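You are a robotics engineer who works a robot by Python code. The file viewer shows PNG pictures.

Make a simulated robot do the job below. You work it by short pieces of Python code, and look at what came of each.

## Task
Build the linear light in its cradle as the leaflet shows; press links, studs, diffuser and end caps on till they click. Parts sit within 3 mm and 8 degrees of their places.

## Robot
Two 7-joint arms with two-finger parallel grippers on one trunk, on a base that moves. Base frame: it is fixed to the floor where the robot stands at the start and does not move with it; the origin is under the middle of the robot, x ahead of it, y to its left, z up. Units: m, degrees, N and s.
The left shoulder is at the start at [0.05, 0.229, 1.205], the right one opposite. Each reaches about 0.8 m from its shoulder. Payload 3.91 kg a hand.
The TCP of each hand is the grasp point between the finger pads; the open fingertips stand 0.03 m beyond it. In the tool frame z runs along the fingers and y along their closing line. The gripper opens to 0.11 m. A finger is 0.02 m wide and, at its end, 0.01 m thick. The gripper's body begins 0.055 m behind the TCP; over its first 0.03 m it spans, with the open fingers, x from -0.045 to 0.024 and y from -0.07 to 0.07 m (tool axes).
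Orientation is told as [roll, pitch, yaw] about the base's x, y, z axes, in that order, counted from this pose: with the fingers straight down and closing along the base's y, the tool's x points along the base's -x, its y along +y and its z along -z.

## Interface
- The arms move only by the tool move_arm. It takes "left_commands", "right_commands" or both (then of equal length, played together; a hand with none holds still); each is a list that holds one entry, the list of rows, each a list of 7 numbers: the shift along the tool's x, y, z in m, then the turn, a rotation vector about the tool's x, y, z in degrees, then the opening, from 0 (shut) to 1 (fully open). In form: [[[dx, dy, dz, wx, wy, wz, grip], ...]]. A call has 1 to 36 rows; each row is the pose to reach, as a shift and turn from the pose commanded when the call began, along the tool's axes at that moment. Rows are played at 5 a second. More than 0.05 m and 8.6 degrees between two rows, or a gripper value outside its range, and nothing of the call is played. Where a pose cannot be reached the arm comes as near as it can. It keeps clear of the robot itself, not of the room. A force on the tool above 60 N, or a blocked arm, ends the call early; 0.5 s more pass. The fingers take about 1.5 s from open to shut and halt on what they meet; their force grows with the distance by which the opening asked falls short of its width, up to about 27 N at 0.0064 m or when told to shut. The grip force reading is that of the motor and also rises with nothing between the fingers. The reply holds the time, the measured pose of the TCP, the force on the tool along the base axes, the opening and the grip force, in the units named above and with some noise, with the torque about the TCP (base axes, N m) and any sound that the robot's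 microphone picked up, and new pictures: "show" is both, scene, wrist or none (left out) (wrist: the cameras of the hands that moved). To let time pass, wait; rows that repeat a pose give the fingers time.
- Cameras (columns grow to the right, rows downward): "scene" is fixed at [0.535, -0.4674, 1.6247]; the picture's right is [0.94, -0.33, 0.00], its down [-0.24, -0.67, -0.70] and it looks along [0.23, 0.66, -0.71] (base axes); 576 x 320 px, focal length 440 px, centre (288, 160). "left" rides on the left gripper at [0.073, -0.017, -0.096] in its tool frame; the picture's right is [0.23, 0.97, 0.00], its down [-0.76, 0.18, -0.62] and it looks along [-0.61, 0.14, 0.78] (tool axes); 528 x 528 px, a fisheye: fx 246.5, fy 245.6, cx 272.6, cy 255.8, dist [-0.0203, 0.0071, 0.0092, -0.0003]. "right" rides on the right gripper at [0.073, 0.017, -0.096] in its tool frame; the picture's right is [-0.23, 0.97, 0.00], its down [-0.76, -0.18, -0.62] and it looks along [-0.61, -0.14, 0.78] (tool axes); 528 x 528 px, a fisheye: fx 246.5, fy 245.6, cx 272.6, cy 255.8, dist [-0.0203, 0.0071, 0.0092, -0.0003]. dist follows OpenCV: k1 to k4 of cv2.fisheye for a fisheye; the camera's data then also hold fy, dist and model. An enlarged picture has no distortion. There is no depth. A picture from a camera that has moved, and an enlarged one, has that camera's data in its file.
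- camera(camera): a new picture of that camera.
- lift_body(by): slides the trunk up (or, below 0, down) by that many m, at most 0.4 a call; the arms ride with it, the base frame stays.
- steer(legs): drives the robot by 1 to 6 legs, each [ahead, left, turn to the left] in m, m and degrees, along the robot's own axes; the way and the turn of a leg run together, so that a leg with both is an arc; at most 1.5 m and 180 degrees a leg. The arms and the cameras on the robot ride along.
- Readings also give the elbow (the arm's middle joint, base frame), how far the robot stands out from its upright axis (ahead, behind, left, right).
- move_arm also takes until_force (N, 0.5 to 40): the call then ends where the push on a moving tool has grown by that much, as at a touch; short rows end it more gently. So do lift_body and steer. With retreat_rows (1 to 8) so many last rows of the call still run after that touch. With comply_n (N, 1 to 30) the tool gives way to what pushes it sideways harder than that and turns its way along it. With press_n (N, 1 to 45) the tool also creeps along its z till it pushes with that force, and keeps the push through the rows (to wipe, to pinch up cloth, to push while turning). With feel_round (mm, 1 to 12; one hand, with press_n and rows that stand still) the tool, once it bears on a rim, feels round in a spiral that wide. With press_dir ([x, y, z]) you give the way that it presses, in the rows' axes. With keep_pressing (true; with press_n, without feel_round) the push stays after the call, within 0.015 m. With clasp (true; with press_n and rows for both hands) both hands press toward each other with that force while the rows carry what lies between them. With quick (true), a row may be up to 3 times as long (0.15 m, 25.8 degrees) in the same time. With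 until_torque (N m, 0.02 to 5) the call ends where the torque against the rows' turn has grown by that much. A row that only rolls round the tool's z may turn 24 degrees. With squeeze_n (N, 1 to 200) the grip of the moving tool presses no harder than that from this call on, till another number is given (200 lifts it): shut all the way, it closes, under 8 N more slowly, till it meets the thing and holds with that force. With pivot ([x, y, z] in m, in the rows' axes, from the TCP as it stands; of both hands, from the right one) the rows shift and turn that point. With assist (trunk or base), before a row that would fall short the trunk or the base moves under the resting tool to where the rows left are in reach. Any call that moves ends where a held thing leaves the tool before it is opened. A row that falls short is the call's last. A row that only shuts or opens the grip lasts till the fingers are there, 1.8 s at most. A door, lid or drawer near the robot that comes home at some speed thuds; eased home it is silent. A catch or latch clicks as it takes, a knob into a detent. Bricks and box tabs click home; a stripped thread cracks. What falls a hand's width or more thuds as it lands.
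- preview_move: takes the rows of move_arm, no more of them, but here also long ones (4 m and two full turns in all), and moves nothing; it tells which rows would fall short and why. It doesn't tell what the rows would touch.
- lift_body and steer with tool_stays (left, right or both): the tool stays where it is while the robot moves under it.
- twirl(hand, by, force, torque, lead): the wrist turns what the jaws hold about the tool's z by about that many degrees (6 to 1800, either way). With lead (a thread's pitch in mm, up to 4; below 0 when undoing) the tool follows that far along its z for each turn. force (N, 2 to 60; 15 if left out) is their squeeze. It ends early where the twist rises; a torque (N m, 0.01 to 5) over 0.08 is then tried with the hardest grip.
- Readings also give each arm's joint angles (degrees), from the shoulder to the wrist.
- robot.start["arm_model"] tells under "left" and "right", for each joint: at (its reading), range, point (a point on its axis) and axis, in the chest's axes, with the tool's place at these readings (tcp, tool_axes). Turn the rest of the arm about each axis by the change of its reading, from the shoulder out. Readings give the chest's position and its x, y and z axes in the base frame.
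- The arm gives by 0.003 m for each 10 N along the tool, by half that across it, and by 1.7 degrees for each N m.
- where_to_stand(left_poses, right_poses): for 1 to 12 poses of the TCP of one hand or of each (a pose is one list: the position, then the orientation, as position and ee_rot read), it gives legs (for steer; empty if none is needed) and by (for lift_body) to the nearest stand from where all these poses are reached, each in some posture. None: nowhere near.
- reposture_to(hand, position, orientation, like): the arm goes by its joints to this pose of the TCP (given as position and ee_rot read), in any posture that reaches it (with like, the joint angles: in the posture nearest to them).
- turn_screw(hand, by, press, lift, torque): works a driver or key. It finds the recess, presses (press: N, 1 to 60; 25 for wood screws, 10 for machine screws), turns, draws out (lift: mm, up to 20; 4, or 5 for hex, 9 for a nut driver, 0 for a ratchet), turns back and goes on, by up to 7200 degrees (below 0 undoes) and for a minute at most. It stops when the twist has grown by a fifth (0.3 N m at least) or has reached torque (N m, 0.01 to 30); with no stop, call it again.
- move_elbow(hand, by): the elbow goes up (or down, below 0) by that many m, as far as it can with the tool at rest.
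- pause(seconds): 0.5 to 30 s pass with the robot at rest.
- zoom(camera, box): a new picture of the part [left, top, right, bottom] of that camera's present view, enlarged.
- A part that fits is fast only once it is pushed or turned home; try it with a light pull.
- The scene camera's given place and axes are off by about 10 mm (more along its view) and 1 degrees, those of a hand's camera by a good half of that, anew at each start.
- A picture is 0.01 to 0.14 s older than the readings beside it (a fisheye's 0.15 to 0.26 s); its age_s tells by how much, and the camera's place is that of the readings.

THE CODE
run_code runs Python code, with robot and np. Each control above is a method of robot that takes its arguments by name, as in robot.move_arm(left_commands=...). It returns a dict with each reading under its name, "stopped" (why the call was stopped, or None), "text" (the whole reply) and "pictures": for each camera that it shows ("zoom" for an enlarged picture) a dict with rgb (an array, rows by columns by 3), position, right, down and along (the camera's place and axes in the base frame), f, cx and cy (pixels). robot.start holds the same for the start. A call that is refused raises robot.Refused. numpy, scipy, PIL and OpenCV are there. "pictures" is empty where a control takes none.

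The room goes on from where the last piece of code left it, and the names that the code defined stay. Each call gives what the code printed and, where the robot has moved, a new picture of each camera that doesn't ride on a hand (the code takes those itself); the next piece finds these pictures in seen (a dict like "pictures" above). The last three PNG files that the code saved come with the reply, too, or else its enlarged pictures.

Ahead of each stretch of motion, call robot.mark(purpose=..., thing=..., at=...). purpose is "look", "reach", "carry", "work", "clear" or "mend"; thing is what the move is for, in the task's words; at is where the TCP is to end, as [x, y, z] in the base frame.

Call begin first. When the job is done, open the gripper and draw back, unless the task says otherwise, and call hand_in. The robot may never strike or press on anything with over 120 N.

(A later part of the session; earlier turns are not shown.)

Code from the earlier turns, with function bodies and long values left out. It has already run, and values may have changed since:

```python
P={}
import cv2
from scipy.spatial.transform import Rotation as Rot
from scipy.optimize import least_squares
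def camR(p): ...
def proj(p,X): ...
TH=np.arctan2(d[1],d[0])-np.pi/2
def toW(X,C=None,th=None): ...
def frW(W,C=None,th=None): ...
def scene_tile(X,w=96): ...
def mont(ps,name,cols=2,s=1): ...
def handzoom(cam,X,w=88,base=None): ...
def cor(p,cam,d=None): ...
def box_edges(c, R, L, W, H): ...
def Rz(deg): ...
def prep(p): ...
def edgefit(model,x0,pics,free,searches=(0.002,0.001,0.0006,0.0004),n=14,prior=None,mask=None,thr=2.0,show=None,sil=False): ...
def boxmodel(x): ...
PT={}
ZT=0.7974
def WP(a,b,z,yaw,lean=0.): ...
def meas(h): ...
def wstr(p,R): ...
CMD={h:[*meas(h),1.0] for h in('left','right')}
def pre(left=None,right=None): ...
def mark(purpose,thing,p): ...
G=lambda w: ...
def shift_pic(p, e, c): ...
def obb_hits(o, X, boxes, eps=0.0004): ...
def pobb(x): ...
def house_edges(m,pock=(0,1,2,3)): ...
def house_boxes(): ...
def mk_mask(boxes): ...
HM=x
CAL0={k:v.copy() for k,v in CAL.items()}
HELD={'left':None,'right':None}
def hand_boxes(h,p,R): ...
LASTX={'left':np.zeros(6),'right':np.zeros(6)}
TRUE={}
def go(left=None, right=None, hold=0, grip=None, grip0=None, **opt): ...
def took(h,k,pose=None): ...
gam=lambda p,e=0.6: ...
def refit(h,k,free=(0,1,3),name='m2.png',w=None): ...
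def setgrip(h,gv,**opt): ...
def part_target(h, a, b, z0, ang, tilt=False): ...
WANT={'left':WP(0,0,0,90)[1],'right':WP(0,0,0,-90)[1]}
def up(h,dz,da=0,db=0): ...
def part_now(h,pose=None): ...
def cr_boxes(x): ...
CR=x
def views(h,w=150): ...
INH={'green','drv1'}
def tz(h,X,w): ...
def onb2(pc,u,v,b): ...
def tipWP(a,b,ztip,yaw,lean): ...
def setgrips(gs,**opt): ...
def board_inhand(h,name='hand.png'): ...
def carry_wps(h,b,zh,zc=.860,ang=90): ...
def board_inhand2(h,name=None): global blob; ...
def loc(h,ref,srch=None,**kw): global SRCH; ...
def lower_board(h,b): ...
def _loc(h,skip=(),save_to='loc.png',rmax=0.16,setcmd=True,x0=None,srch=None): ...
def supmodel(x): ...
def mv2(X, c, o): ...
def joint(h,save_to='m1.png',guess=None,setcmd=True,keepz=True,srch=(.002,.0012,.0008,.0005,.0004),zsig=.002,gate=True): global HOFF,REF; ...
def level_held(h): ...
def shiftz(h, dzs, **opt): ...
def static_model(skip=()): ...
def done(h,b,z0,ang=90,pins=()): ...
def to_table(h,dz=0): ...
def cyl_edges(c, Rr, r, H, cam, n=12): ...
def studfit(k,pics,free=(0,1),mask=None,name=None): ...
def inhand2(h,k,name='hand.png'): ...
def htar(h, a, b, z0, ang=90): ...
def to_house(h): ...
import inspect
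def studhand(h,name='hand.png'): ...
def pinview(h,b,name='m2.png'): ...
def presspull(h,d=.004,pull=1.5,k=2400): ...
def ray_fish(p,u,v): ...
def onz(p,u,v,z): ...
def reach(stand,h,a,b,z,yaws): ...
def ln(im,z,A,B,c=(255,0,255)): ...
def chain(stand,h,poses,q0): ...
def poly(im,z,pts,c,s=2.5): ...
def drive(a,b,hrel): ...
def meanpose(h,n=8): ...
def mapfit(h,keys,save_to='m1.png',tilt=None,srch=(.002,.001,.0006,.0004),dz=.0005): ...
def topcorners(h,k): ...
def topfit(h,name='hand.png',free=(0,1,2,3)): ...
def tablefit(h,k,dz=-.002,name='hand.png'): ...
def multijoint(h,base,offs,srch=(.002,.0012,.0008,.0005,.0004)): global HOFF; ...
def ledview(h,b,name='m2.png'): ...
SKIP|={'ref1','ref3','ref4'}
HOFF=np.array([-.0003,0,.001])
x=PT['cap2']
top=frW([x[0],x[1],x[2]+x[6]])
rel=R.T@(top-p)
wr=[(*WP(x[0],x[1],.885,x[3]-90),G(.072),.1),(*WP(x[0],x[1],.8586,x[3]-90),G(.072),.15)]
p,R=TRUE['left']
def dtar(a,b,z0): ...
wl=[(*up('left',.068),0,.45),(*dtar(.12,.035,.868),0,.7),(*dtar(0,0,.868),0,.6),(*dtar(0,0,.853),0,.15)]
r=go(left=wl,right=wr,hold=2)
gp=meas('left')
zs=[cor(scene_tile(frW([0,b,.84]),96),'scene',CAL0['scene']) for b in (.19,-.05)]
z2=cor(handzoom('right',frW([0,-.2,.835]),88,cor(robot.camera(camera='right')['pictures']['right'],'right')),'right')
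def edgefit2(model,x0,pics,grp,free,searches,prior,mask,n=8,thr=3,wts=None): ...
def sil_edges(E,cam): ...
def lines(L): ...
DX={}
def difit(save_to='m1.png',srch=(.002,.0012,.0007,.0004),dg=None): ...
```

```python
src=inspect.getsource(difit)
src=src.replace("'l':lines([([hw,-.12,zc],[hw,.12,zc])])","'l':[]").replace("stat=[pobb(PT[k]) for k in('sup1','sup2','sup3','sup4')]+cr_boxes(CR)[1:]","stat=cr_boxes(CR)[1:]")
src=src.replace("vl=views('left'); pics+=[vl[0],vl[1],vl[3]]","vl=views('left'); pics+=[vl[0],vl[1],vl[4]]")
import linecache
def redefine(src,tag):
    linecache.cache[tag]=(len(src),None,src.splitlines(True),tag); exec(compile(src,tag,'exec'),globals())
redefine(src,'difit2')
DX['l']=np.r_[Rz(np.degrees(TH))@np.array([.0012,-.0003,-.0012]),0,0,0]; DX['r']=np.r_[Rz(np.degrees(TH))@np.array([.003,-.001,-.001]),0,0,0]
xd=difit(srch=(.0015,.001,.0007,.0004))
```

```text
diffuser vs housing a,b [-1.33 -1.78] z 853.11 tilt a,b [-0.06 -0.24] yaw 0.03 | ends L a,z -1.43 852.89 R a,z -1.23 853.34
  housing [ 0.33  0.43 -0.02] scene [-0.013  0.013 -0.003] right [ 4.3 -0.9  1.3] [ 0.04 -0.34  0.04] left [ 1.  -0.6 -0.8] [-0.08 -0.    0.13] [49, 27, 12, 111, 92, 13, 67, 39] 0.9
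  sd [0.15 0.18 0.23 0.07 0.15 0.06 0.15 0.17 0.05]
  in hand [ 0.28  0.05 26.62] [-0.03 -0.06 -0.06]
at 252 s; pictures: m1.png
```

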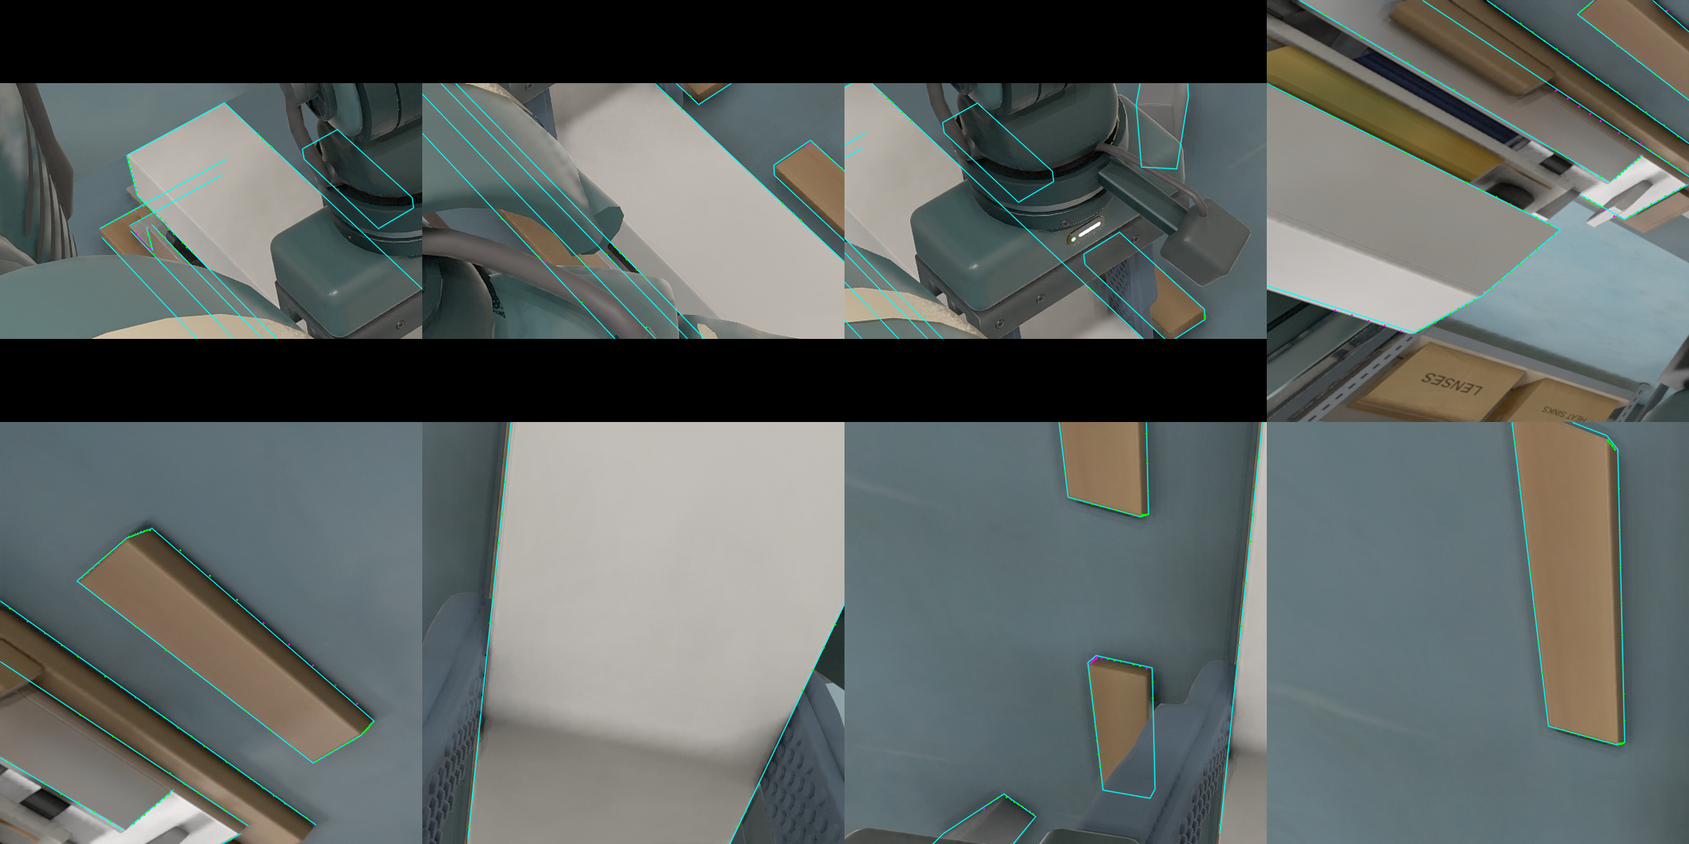

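```python
eb=Rz(np.degrees(TH)); DX['s']=xd[9:12].copy(); DX['r']=xd[12:18].copy(); DX['l']=xd[18:24].copy(); HOFF=xd[6:9].copy()
p0,R0_=CMD['left'][:2]
wl=[(p0+eb@np.array([.0013,.0017,-.008]),R0_,0,.08),(p0+eb@np.array([.0013,.0017,-.022]),R0_,0,.08)]
wr=[(CMD['right'][0],CMD['right'][1],0)]
mark('carry','diffuser',wl[-1][0]); r=go(left=wl,right=wr,hold=2); print(r.get('heard'))
xd=difit(srch=(.0015,.001,.0007,.0004))
z2=cor(handzoom('right',frW([0,-.205,.83]),60,cor(P['right'],'right')),'right'); z1=scene_tile(frW([-.02,.205,.83]),50)
mont([gam(z1,.6)],'m2.png',1,1.8); mont([gam(z2,.6)],'m3.png',1,1.5)
```

```text
left F(a,b,z) [-1.1 -0.8 -1.2] T [-0.03, -0.04, -0.02] open 0.0575 grip 26.7 q [72.9, 19.5, -101.1, 114.0, -111.9, 81.5, 5.1]
right F(a,b,z) [0.8 0.  0.3] T [0.0, -0.01, 0.0] open 0.057 grip 26.9 q [65.9, 40.1, -79.7, 76.0, -106.3, 80.4, -35.8]
t 254.6 stopped None ["left joints allow a turn about the tool's z of: [180.0, -190.0]", "right joints allow a turn about the tool's z of: [210.0, -130.0]"] chest z 1.2055
   left est a -3.11 b 2.89 z 869.24 rpy -2.83 1.76 89.69 | off aim mm [-4.19  1.53 -2.97] rows 11
   right est a 232.07 b -260.97 z 859.65 rpy -0.93 -0.17 -105.49 | off aim mm [1.15 1.21 1.05] rows 11
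None
diffuser vs housing a,b [1.54 0.55] z 830.95 tilt a,b [-0.12 -0.1 ] yaw -0.03 | ends L a,z 1.65 830.51 R a,z 1.43 831.38
  housing [-0.95  0.5  -0.07] scene [-0.01   0.065 -0.087] right [ 3.9 -0.8  1.5] [-0.13 -0.48 -0.  ] left [ 0.4  0.5 -1.9] [-0.14  0.11  0.03] [54, 24, 19, 129, 102, 13, 57, 31] 0.86
  sd [0.14 0.19 0.17 0.05 0.16 0.06 0.16 0.19 0.05]
  in hand [-0.06  0.03 26.54] [-0.05 -0.09 -0.02]
at 255 s; pictures: scene, m1.png, m2.png, m3.png
```

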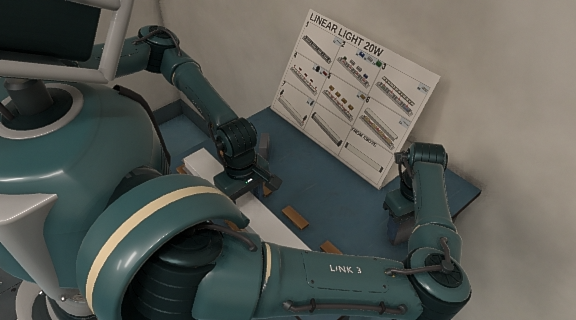

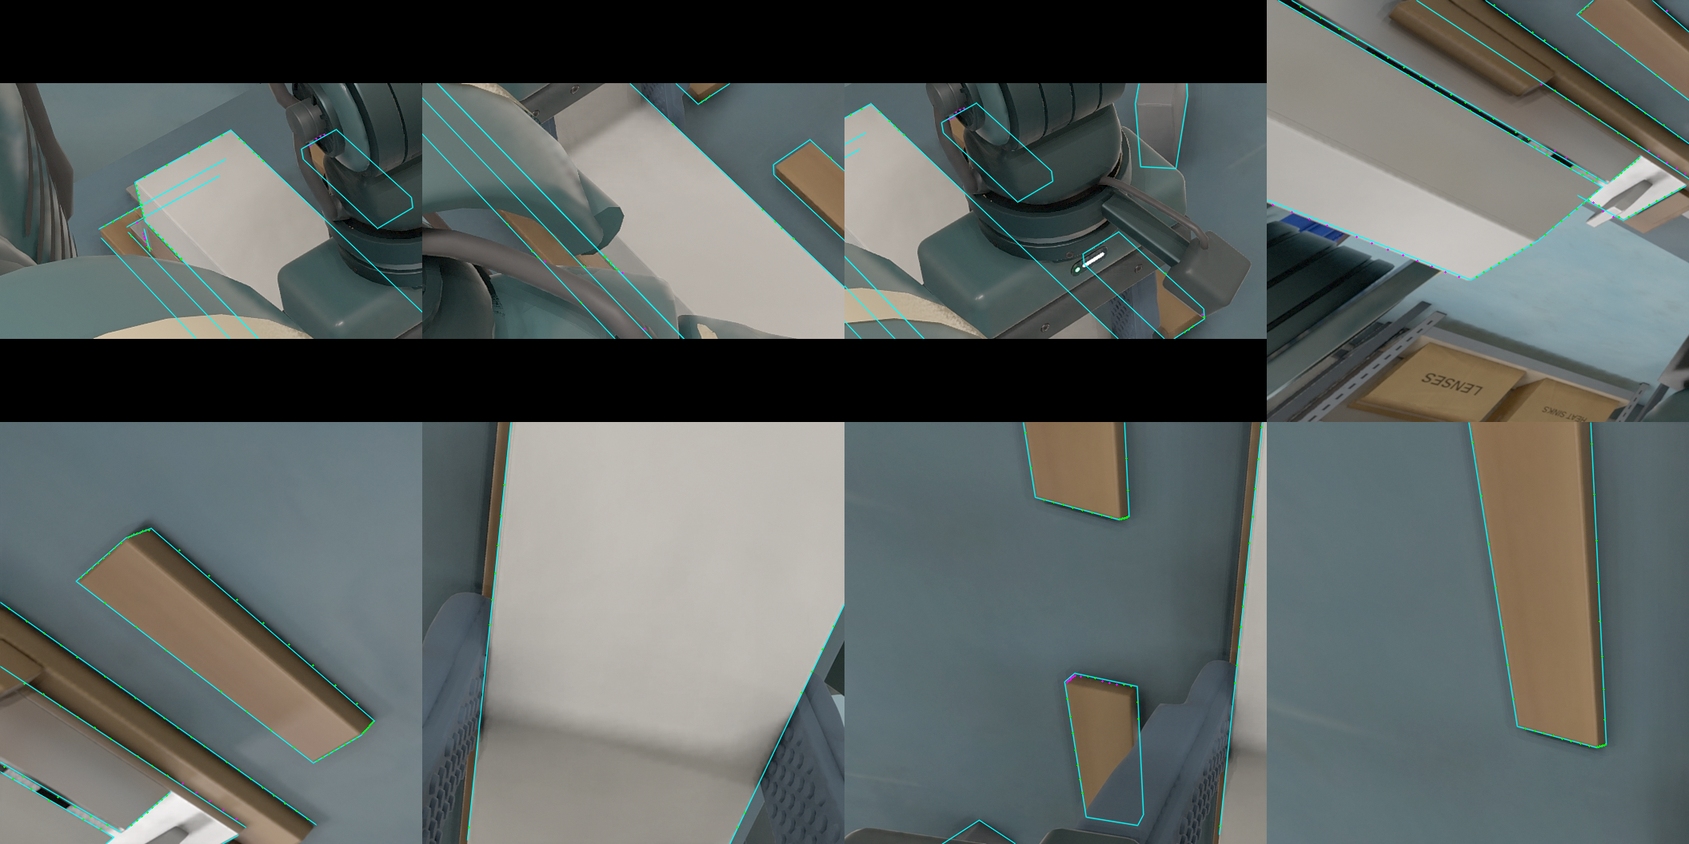

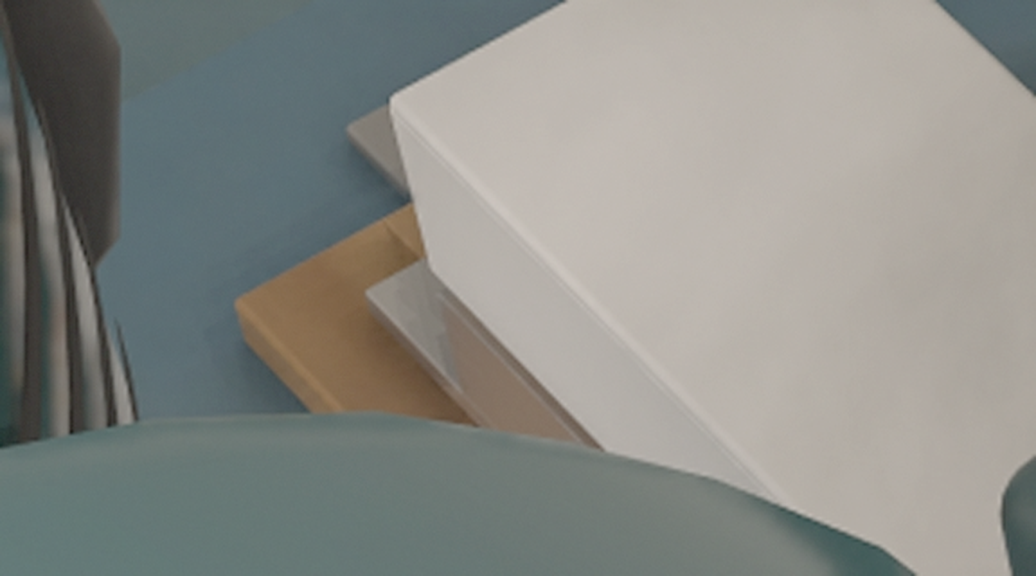

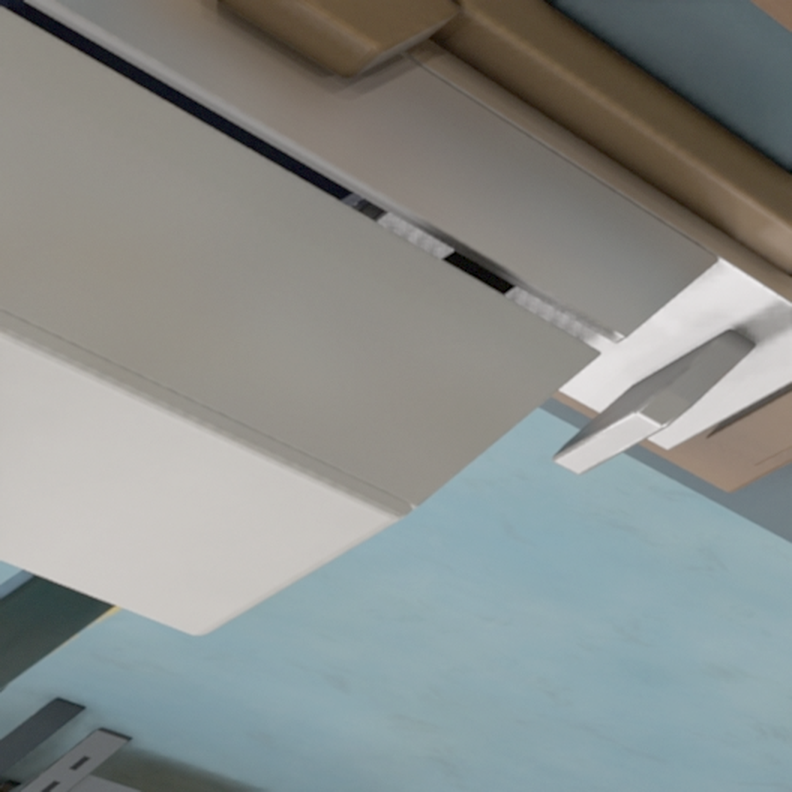

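```python
HOFF=np.array([-.0002,.0003,-.001])
LASTX['left']=xd[18:24].copy(); LASTX['right']=xd[12:18].copy()
p0,R0_=CMD['left'][:2]
wl=[(p0+eb@np.array([-.0007,-.0006,-.002]),R0_,0,.03),(p0+eb@np.array([-.0007,-.0006,-.009]),R0_,0,.05)]
mark('work','diffuser',wl[-1][0]); r=go(left=wl,until_force=10,hold=1); print(r.get('heard'))
def endviews():
    z2=cor(handzoom('right',frW([0,-.205,.83]),60,cor(robot.camera(camera='right')['pictures']['right'],'right')),'right'); z1=scene_tile(frW([-.02,.205,.83]),50)
    mont([gam(z1,.6)],'m2.png',1,1.8); mont([gam(z2,.6)],'m3.png',1,1.5)
endviews()
```

```text
left F(a,b,z) [0.6 0.1 0.4] T [-0.01, -0.01, -0.01] open 0.0575 grip 26.7 q [72.6, 19.3, -101.3, 113.7, -112.3, 81.3, 5.1]
t 256.6 stopped stopped in row 7 (left hand): the force on the tool changed by as much as was asked; the commanded pose now lies on the row's line, as far along as the tool got ["left joints allow a turn about the tool's z of: [180.0, -190.0]", 'heard: snap', "stopped in row 7 (left hand): the force on the tool changed by as much as was asked; the commanded pose now lies on the row's line, as far along as the tool got"] chest z 1.2054
   left est a -0.08 b 1.57 z 867.77 rpy -0.02 0.37 90.18 | off aim mm [-0.47  0.81  4.56] rows 9
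snap
at 257 s; pictures: scene, m2.png, m3.png
```

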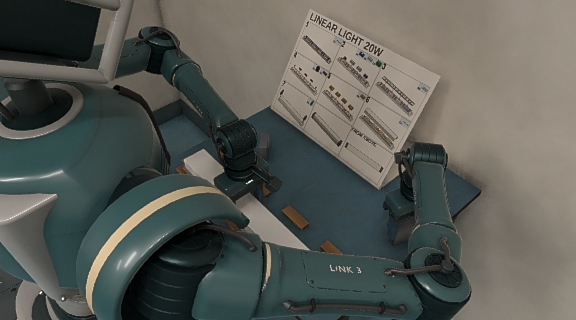

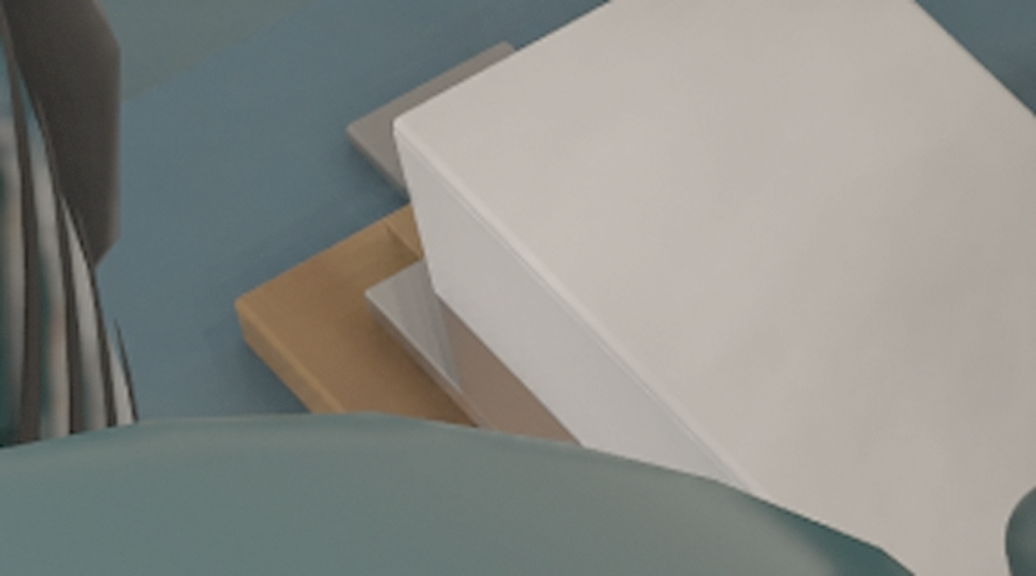

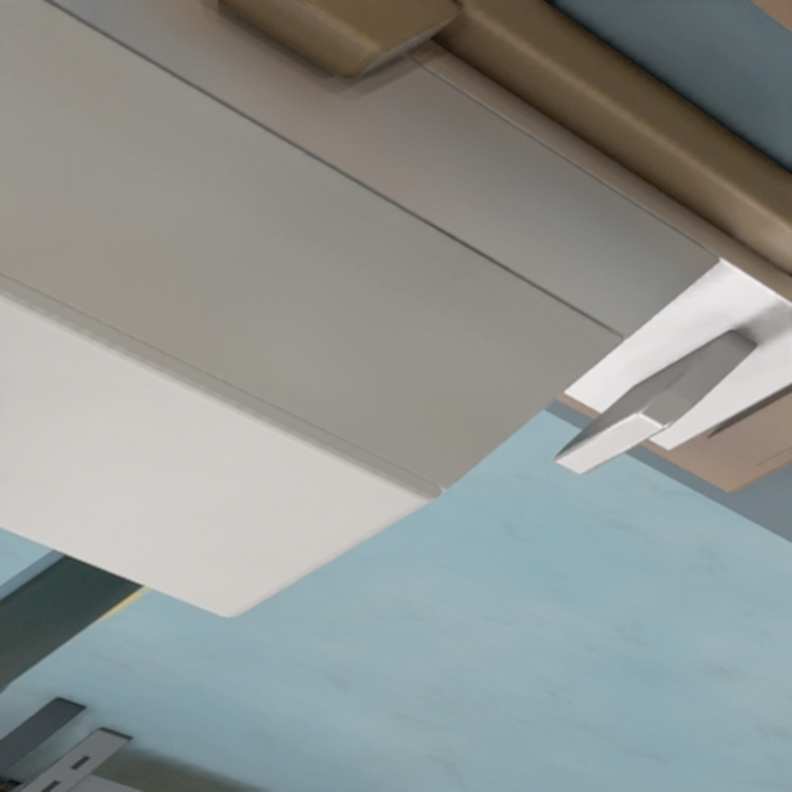

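```python
r=presspull('left',d=.008,pull=3.0,k=2200)
```

```text
left F(a,b,z) [-1.7  4.3 20.2] T [0.02, 0.13, 0.02] open 0.0575 grip 27.0 q [72.4, 19.2, -101.3, 113.5, -112.3, 81.3, 4.9]
t 257.4 stopped None ["left joints allow a turn about the tool's z of: [180.0, -190.0]"] chest z 1.2055
press [-2.28, 2.97, 19.62] None
left F(a,b,z) [ 0.6 -1.4 -5.8] T [-0.03, -0.04, 0.0] open 0.0575 grip 26.9 q [72.5, 19.4, -101.3, 113.9, -112.4, 81.4, 5.2]
t 258.3 stopped None ["left joints allow a turn about the tool's z of: [180.0, -190.0]"] chest z 1.2047
pull [0.94, -1.32, -4.96] None
at 258 s; pictures: scene
```

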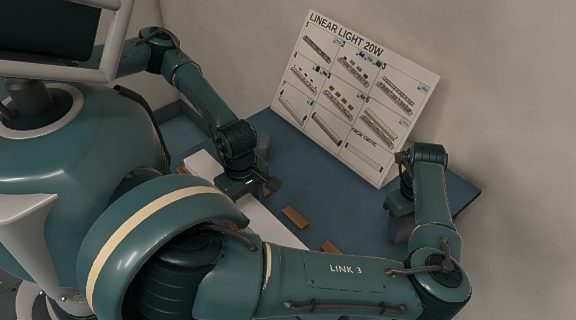

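```python
mark('clear','diffuser',up('left',.04)[0])
r=shiftz('left',[-.0028,-.0028]); r=setgrip('left',G(.071)); print(r.get('heard'))
HELD['left']=None
xd=difit(srch=(.001,.0007,.0004),dg=np.r_[HOFF[:2],.8267,0,0,HOFF[2]])
PT['diff']=np.r_[0,0,.8267,90,PT['diff'][4:]]; INH.add('diff')
p,R=meas('right'); z=shift_pic(cor(handzoom('right',frW([0,-.225,.822]),50,cor(P['right'],'right')),'right'),xd[12:18],p)
mont([gam(z,.6)],'m2.png',1,2); ZTAB=z
```

```text
left F(a,b,z) [0.1 1.8 2. ] T [-0.15, -0.01, 0.07] open 0.0575 grip 26.4 q [72.5, 19.3, -101.3, 113.7, -112.4, 81.4, 5.1]
t 258.8 stopped None ["left joints allow a turn about the tool's z of: [180.0, -190.0]"] chest z 1.205
left F(a,b,z) [ 1.1 -0.5  0.2] T [-0.01, 0.0, 0.01] open 0.0713 grip 0.1 q [72.4, 19.3, -101.4, 113.6, -112.5, 81.3, 5.1]
t 259.4 stopped None ["left joints allow a turn about the tool's z of: [180.0, -190.0]"] chest z 1.2048
None
diffuser vs housing a,b [-0.02 -0.07] z 827.74 tilt a,b [-0.03  0.04] yaw 0.12 | ends L a,z -0.47 827.61 R a,z 0.43 827.86
  housing [-0.1   0.48 -0.14] scene [-0.017  0.041 -0.041] right [ 4.2 -0.9  1.4] [-0.07 -0.4   0.01] left [ 1.8 -0.4 -0.2] [-0.05 -0.07 -0.03] [55, 33, 18, 115, 105, 27, 59, 31] 0.89
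  sd [0.2  0.17 0.17 0.05 0.37 0.05 0.15 0.18 0.04]
at 259 s; pictures: scene, m1.png, m2.png
```

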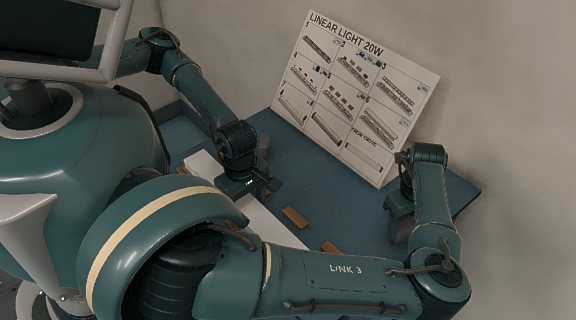

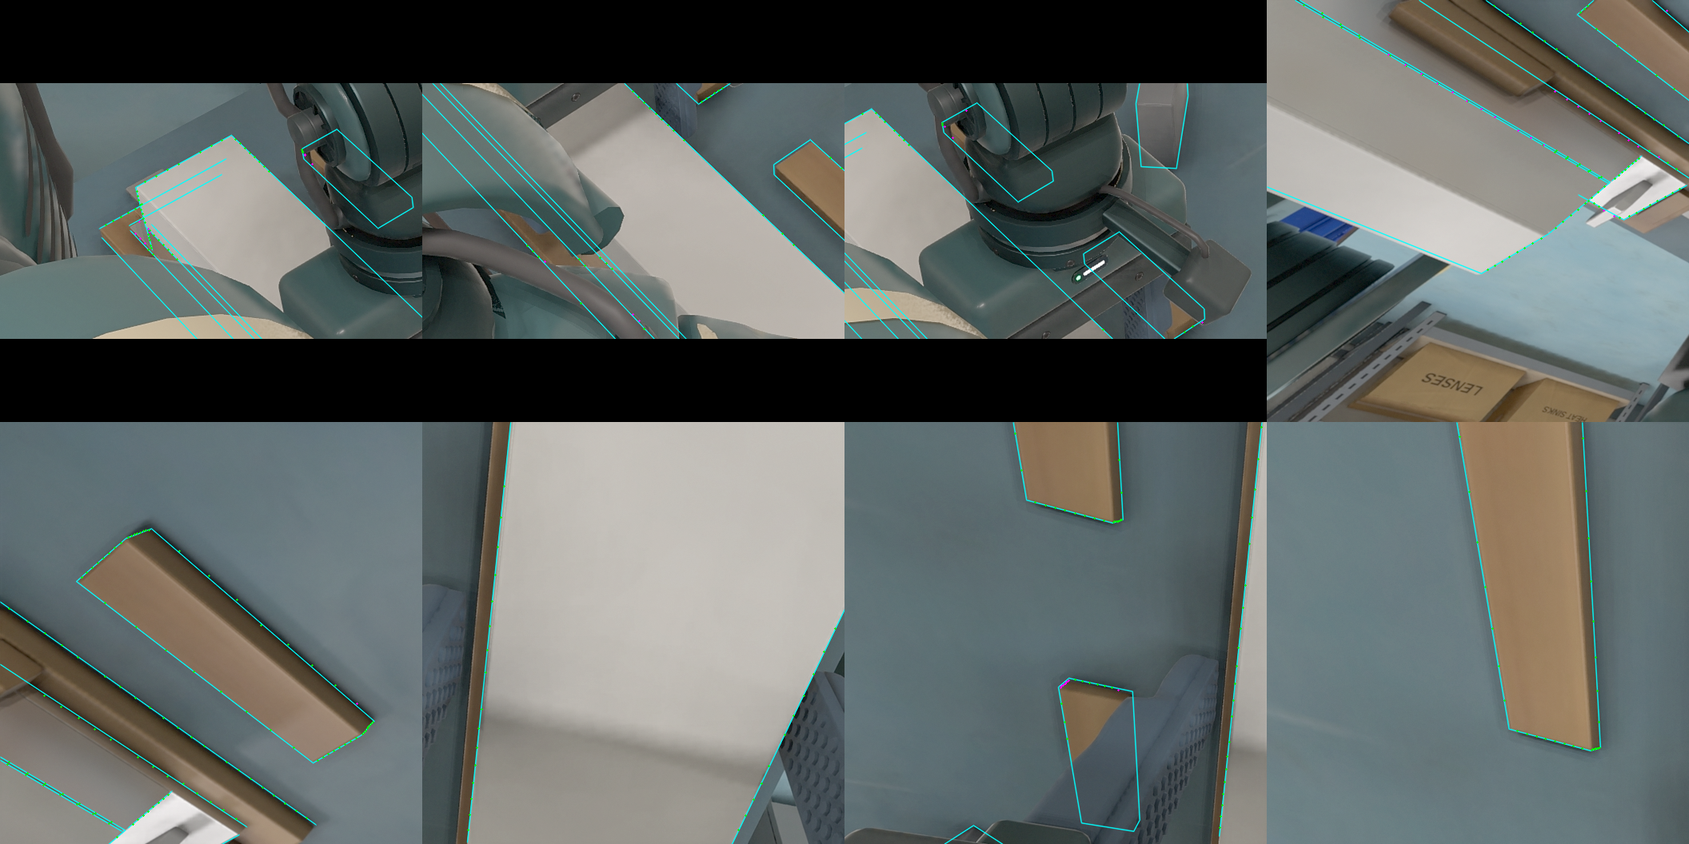

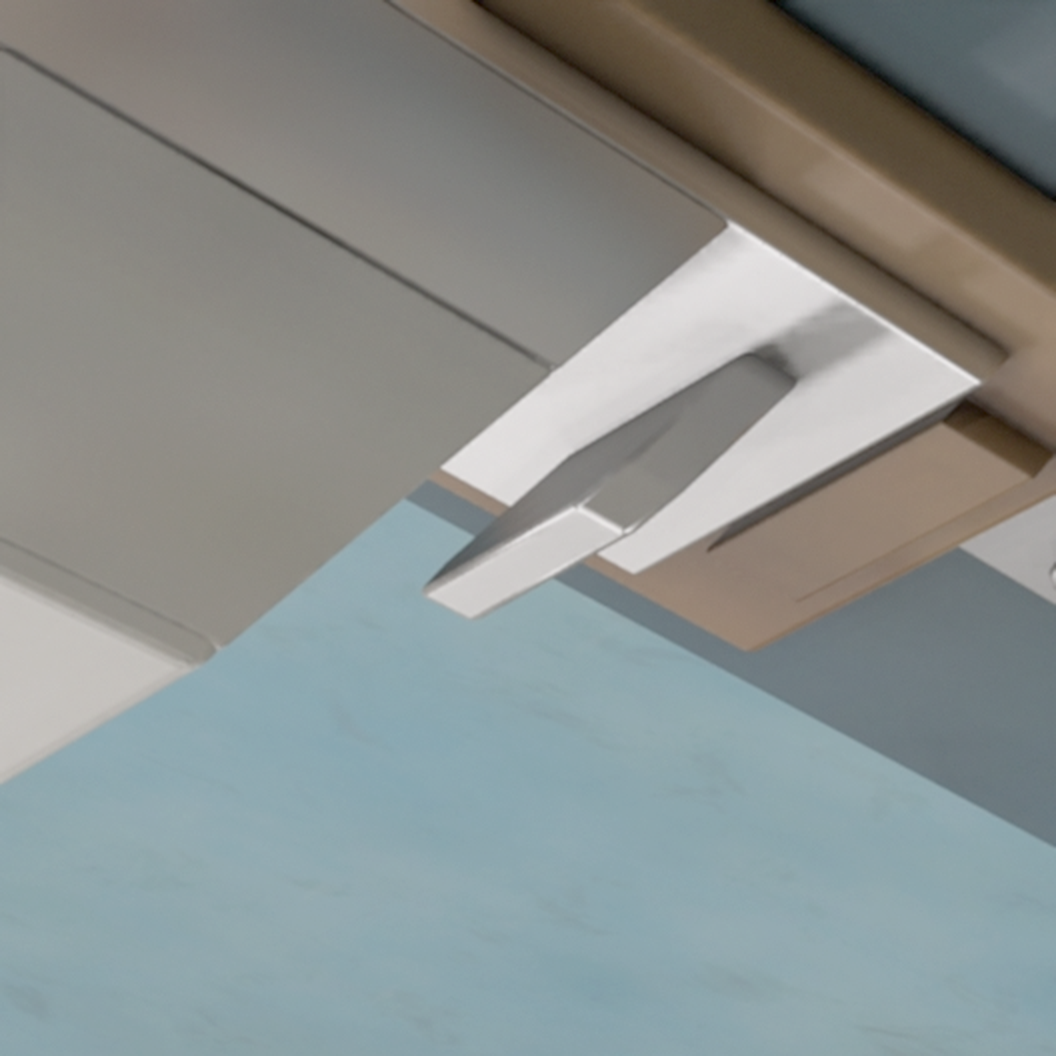

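```python
PT['diff'][2]=.8275
def rayz(z,u,v):
    d=(u/2-z['cx'])/z['f']*z['right']+(v/2-z['cy'])/z['f']*z['down']+z['along']; return z['position'],d
def atz(z,u,v,h):
    o,d=rayz(z,u,v); return (toW(o+d*(h-o[2])/d[2])*1e3).round(1)
for n,u,v in (('wall end',728,224),('plate +a',978,381),('plate -a',636,573),('tab base ++',755,350),('tab base +-',797,380),('tab base -+',568,457)): print(n,atz(ZTAB,u,v,.8094))
for h in (.830,.833,.836):
    print(h,[atz(ZTAB,u,v,h)[:2].tolist() for u,v in((578,506),(626,532),(424,593),(472,619))])
print('diff top corner',atz(ZTAB,210,660,.8567),'seam',atz(ZTAB,553,370,.8275))
```

```text
wall end [  27.7 -214.5  809.4]
plate +a [  28.2 -237.3  809.4]
plate -a [ -29.1 -237.6  809.4]
tab base ++ [  13.9 -224.8  809.4]
tab base +- [  13.3 -229.   809.4]
tab base -+ [ -16.8 -224.6  809.4]
0.83 [[16.3, -224.3], [16.4, -228.2], [-7.8, -224.2], [-8.0, -228.2]]
0.833 [[22.1, -223.6], [22.2, -227.4], [-1.4, -223.5], [-1.6, -227.4]]
0.836 [[27.9, -222.9], [28.0, -226.6], [4.9, -222.8], [4.8, -226.6]]
diff top corner [  27.1 -214.7  856.7] seam [  27.4 -214.5  827.5]
at 259 s; pictures: none, as the robot has not moved
```

```python
BT=.2274
gp=meas('right'); loc('right','table',guess=(gp[0]+eb@np.array([.003,-.001,-.0005]),gp[1]),gate=False,setcmd=False,rmax=.2,save_to=None,srch=(.0015,.001,.0006,.0004))
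print('read',wstr(*gp))
took('right','cap2',TRUE['right']); print((HELD['right'][1]*1e3).round(2)); level_held('right')
def capfit(h,free=(0,1,2,5),name='hand.png'):
    k,c,Rr=HELD[h]; p,R=meas(h); dims=PT[k][4:7]; z=cor(handzoom(h,p+R@(c-[0,0,.012]),150,cor(P[h],h)),h)
    HB=hand_boxes(h,p,R)[:3]; HB=[(b[0],b[1],b[2]-np.array([.0015,.002,.001])) for b in HB]
    def pose_(x): return c+x[:3],Rot.from_rotvec(x[3:]).as_matrix()@Rr
    def mod(x):
        cc,RR=pose_(x); return box_edges(p+R@cc,R@RR,*dims)
    x,inf=edgefit(mod,np.r_[1e-4,1e-4,1e-4,0,0,0],[z],free,searches=(.0015,.001,.0006,.0004),n=16,mask=mk_mask(HB),thr=2,prior=lambda x:x/np.array([.002,.002,.002,.01,.01,.03])*2)
    cc,RR=pose_(x); HELD[h]=(k,cc,RR); print(k,'in hand c',(cc*1e3).round(2),'moved',(x[:3]*1e3).round(2),np.degrees(x[3:]).round(2),'n',inf['n'],round(inf['inl'],2),round(inf['med'],3))
    if name: mont(inf['ims'],name,1,1.5)
k,c,Rr=HELD['right']; HELD['right']=(k,c*[1,0,1],Rr); capfit('right')
```

```text
right true a 231.61 b -261.86 z 858.03 rpy -1.07 0.15 -105.55 | true-read [ 3.93 -1.99 -1.94] true-cmd [ 0.68  0.32 -0.57] n 116 0.74 0.078 pins [] []
read a 227.67 b -259.87 z 859.97 rpy -0.20 0.15 -105.49
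[-0.59  0.11 36.54]
cap2 in hand c [-0.77  0.23 36.74] moved [-0.18  0.23  0.2 ] [0.   0.   0.56] n 53 1.0 0.017
at 259 s; pictures: hand.png
```

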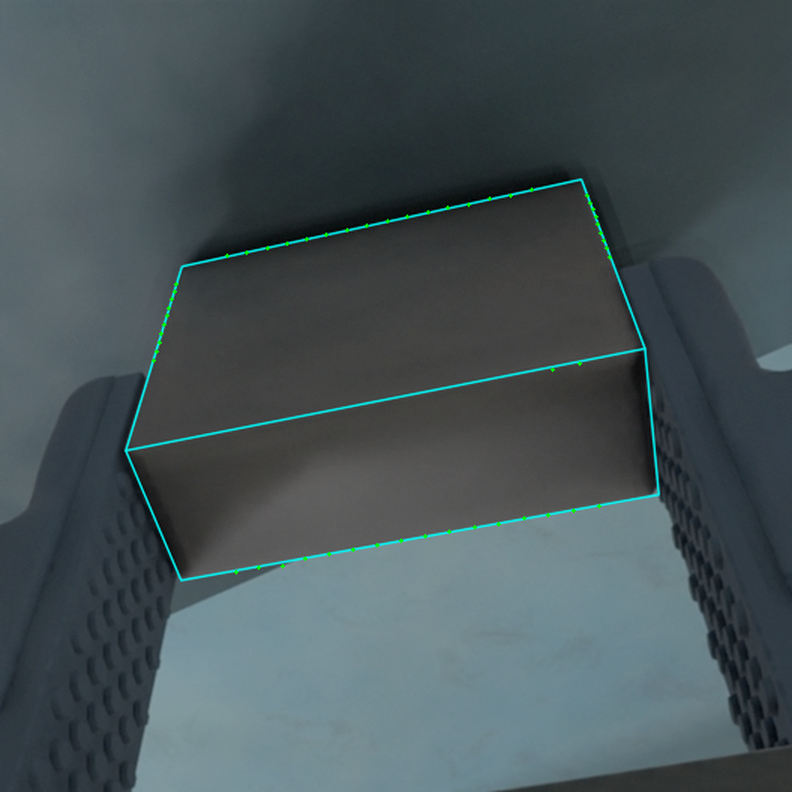

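```python
HOFF=np.array([-.0001,.0004,-.001]); LASTX['left']=xd[18:24].copy()
p,R=meas('left'); CMD['left'][0]=p+xd[18:21]; CMD['left'][1]=WP(0,0,0,90.15)[1]
CMD['right'][0]=TRUE['right'][0]+eb@np.array([-.0005,0,0]); CMD['right'][1]=WP(0,0,0,-105.5)[1]
x=PT['cap1']; yw=x[3]+90
wl=[(*up('left',.04),G(.071),.4),(*WP(x[0]-.006,x[1]-.006,.912,yw-2),G(.072),.7),(*WP(x[0],x[1],.891,yw),G(.072),.25)]
wr=[(*up('right',.05),0,.5),(*htar('right',.05,-.24,.868,0),0,.7),(*htar('right',0,-BT,.872,0),0,.5),(*htar('right',0,-BT,.863,0),0,.15)]
print(wstr(*wr[-1][:2])); pre(left=wl,right=wr)
mark('carry','end cap',wr[-1][0]); r=go(left=wl,right=wr,hold=2); print(r.get('heard'))
print('read R',wstr(*meas('right')),'L',wstr(*meas('left')))
mont([gam(P['left'],.7),gam(P['right'],.7)],'m1.png',2,1.4)
```

```text
a -0.56 b -226.23 z 923.83 rpy 0.00 0.00 -89.73
16 every row is in reach
left F(a,b,z) [ 0.8 -0.3  0.4] T [0.0, -0.02, -0.01] open 0.0713 grip 0.1 q [75.1, 35.0, -91.2, 89.4, -102.3, 80.2, 7.5]
right F(a,b,z) [ 0.9 -0.8  0.1] T [-0.01, 0.01, 0.0] open 0.057 grip 26.3 q [61.7, 61.4, -80.3, 135.9, -110.1, 89.0, -13.7]
t 263.2 stopped None ["left joints allow a turn about the tool's z of: [180.0, -170.0]", "right joints allow a turn about the tool's z of: [190.0, -160.0]"] chest z 1.2049
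   left est a 168.39 b 150.89 z 890.57 rpy -0.10 0.24 134.68 | off aim mm [-0.82  0.72 -0.43] rows 18
   right est a -0.55 b -227.42 z 925.04 rpy -0.91 0.26 -89.78 | off aim mm [ 0.02 -1.19  1.21] rows 18
None
read R a -4.48 b -225.42 z 926.98 rpy -0.08 0.03 -89.72 L a 166.54 b 151.26 z 890.76 rpy -0.12 0.16 134.71
at 263 s; pictures: scene, m1.png
```

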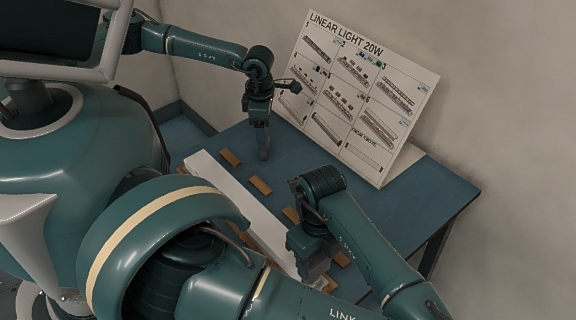

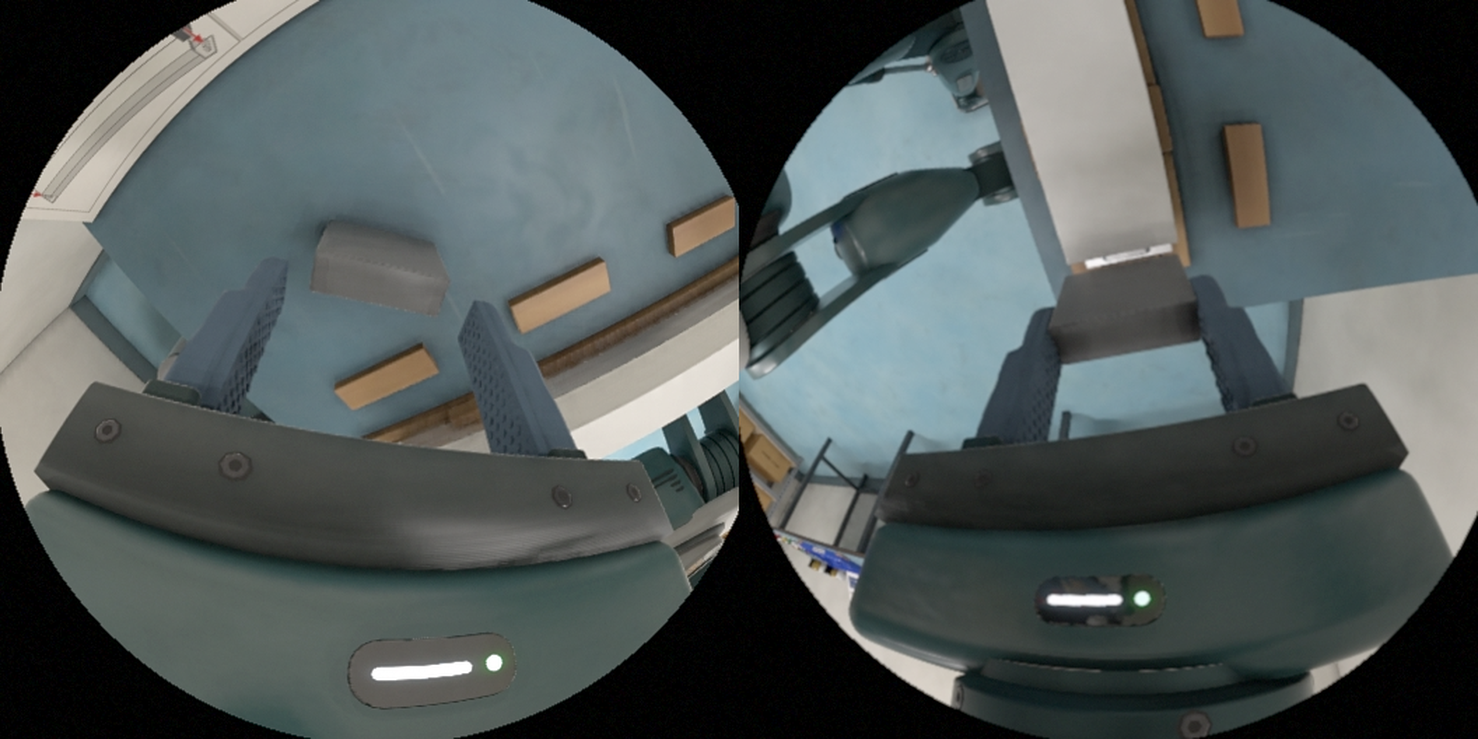

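```python
SKIP|={'link1','link2','link3'}
def endfit(h,guess,srch=(.002,.0012,.0007,.0004),save_to='m1.png',setcmd=True,tab=False):
    p,R=meas(h); base=cor(P[h],h); s=np.sign(toW(p)[1]); L,Wd,H=PT['diff'][4:7]; zt=PT['diff'][2]+H; c0=frW([0,0,0])
    vl=views(h); side=4 if h=='left' else 5
    pics=[cor(handzoom(h,frW([0,s*.212,zt]),150,base),h),vl[3],cor(handzoom(h,frW([.0875,s*.195,.805]),110,base),h)]
    hs=lines([([t*Wd/2,s*.10,zt],[t*Wd/2,s*.213,zt]) for t in(-1,1)]+[([-Wd/2,s*L/2,zt],[Wd/2,s*L/2,zt])])
    tb=sil_edges([e for k in(('sup1','sup2') if s>0 else ('sup4','sup3')) for e in boxmodel(PT[k])],base['position'])
    arr=lambda Ls:(np.array([e[0] for e in Ls]),np.array([e[1] for e in Ls])); HS,TB=arr(hs),arr(tb); HB=hand_boxes(h,p,R)
    x0=np.r_[guess-p,0,0,0,-HOFF]
    def model(x):
        Rm=Rot.from_rotvec(x[3:6]).as_matrix(); f=lambda X:p+(X-p-x[:3])@Rm
        return {0:tuple(f(np.vstack([HS[i],mv2(TB[i],c0,x[6:9])])) for i in(0,1))+(None,)}
    prior=lambda x:np.r_[(x[:3]-x0[:3])/.002,x[3:5]/.002,x[5]/.006,(x[6:9]-x0[6:9])/[.0006,.001,.002]]
    x,inf=edgefit2(model,x0,pics,[0]*3,range(9),srch,prior,lambda x,g,pc,X,q:not obb_hits(pc['position'],X,HB)[0],n=12)
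    LASTX[h]=x[:6].copy(); TRUE[h]=(p+x[:3],Rot.from_rotvec(x[3:6]).as_matrix()@R)
    print(h,'in housing frame',wstr(*TRUE[h]),'| vs read',(eb.T@x[:3]*1e3).round(2),np.degrees(x[3:6]).round(2),'housing',(-x[6:9]*[1e3,1e3,57.3]).round(2),inf['n'],round(inf['inl'],2),'sd',(inf['sd'][:3]*1e3).round(2))
    if save_to: mont(inf['ims'],save_to,3,1.05)
    if setcmd:
        pt,Rt=TRUE[h]; e=Rot.from_matrix(Rt@CMD[h][1].T).as_rotvec()*[.5,.5,1]; R2=Rot.from_rotvec(e).as_matrix()@CMD[h][1]; tip=np.array([0,0,.06]); CMD[h][0]=pt+Rt@tip-R2@tip; CMD[h][1]=R2
def tabview(h,name='m2.png'):
    s=np.sign(toW(TRUE[h][0])[1]); z=tz(h,frW([0,s*.222,.85]),110); im=np.ascontiguousarray(cv2.resize(gam(z,.7),None,fx=2.5,fy=2.5,interpolation=cv2.INTER_CUBIC))
    poly(im,z,[frW([a_*.012,s*(BT+b_*.002),.8274]) for a_,b_ in((1,1),(-1,1),(-1,-1),(1,-1))],(255,0,255))
    poly(im,z,[frW([a_*.029,s*.238,.8094]) for a_ in(1,-1)],(255,0,0))
    mont([im[350:1000]],name,1,1.2)
p,R=meas('right'); endfit('right',p+eb@np.array([.003,-.0015,-.0015])); capfit('right',free=(0,1,5),name=None); part_now('right'); tabview('right')
gp=meas('left'); loc('left','table',guess=(gp[0]+eb@np.array([.0018,-.0004,-.001]),gp[1]),gate=False,setcmd=False,rmax=.16,save_to=None,srch=(.0015,.001,.0006,.0004)); refit('left','cap1',name='m3.png')
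```

```text
right in housing frame a -1.60 b -226.58 z 925.05 rpy -0.04 0.01 -89.83 | vs read [ 2.88 -1.16 -1.94] [-0.   -0.04 -0.12] housing [ 0.11  0.1  -0.03] [73, 103, 60] 0.97 sd [0.17 0.22 0.24]
cap2 in hand c [-0.74  0.06 36.84] moved [ 0.03 -0.17  0.1 ] [ 0.   0.  -0.2] n 59 0.83 0.118
   cap2 bottom centre [  -1.58 -227.32  864.12] roll,pitch,yaw [0.01 0.04 0.04]
left true a 169.93 b 150.62 z 890.49 rpy 0.31 0.20 134.89 | true-read [ 3.39 -0.65 -0.27] true-cmd [ 0.71  0.44 -0.51] n 183 0.8 0.102 pins [] []
cap1 [169.2  150.2  797.4   44.46] change [-0.01  0.03  0.   -0.28] 97 1.0 0.076
at 263 s; pictures: m1.png, m2.png, m3.png
```

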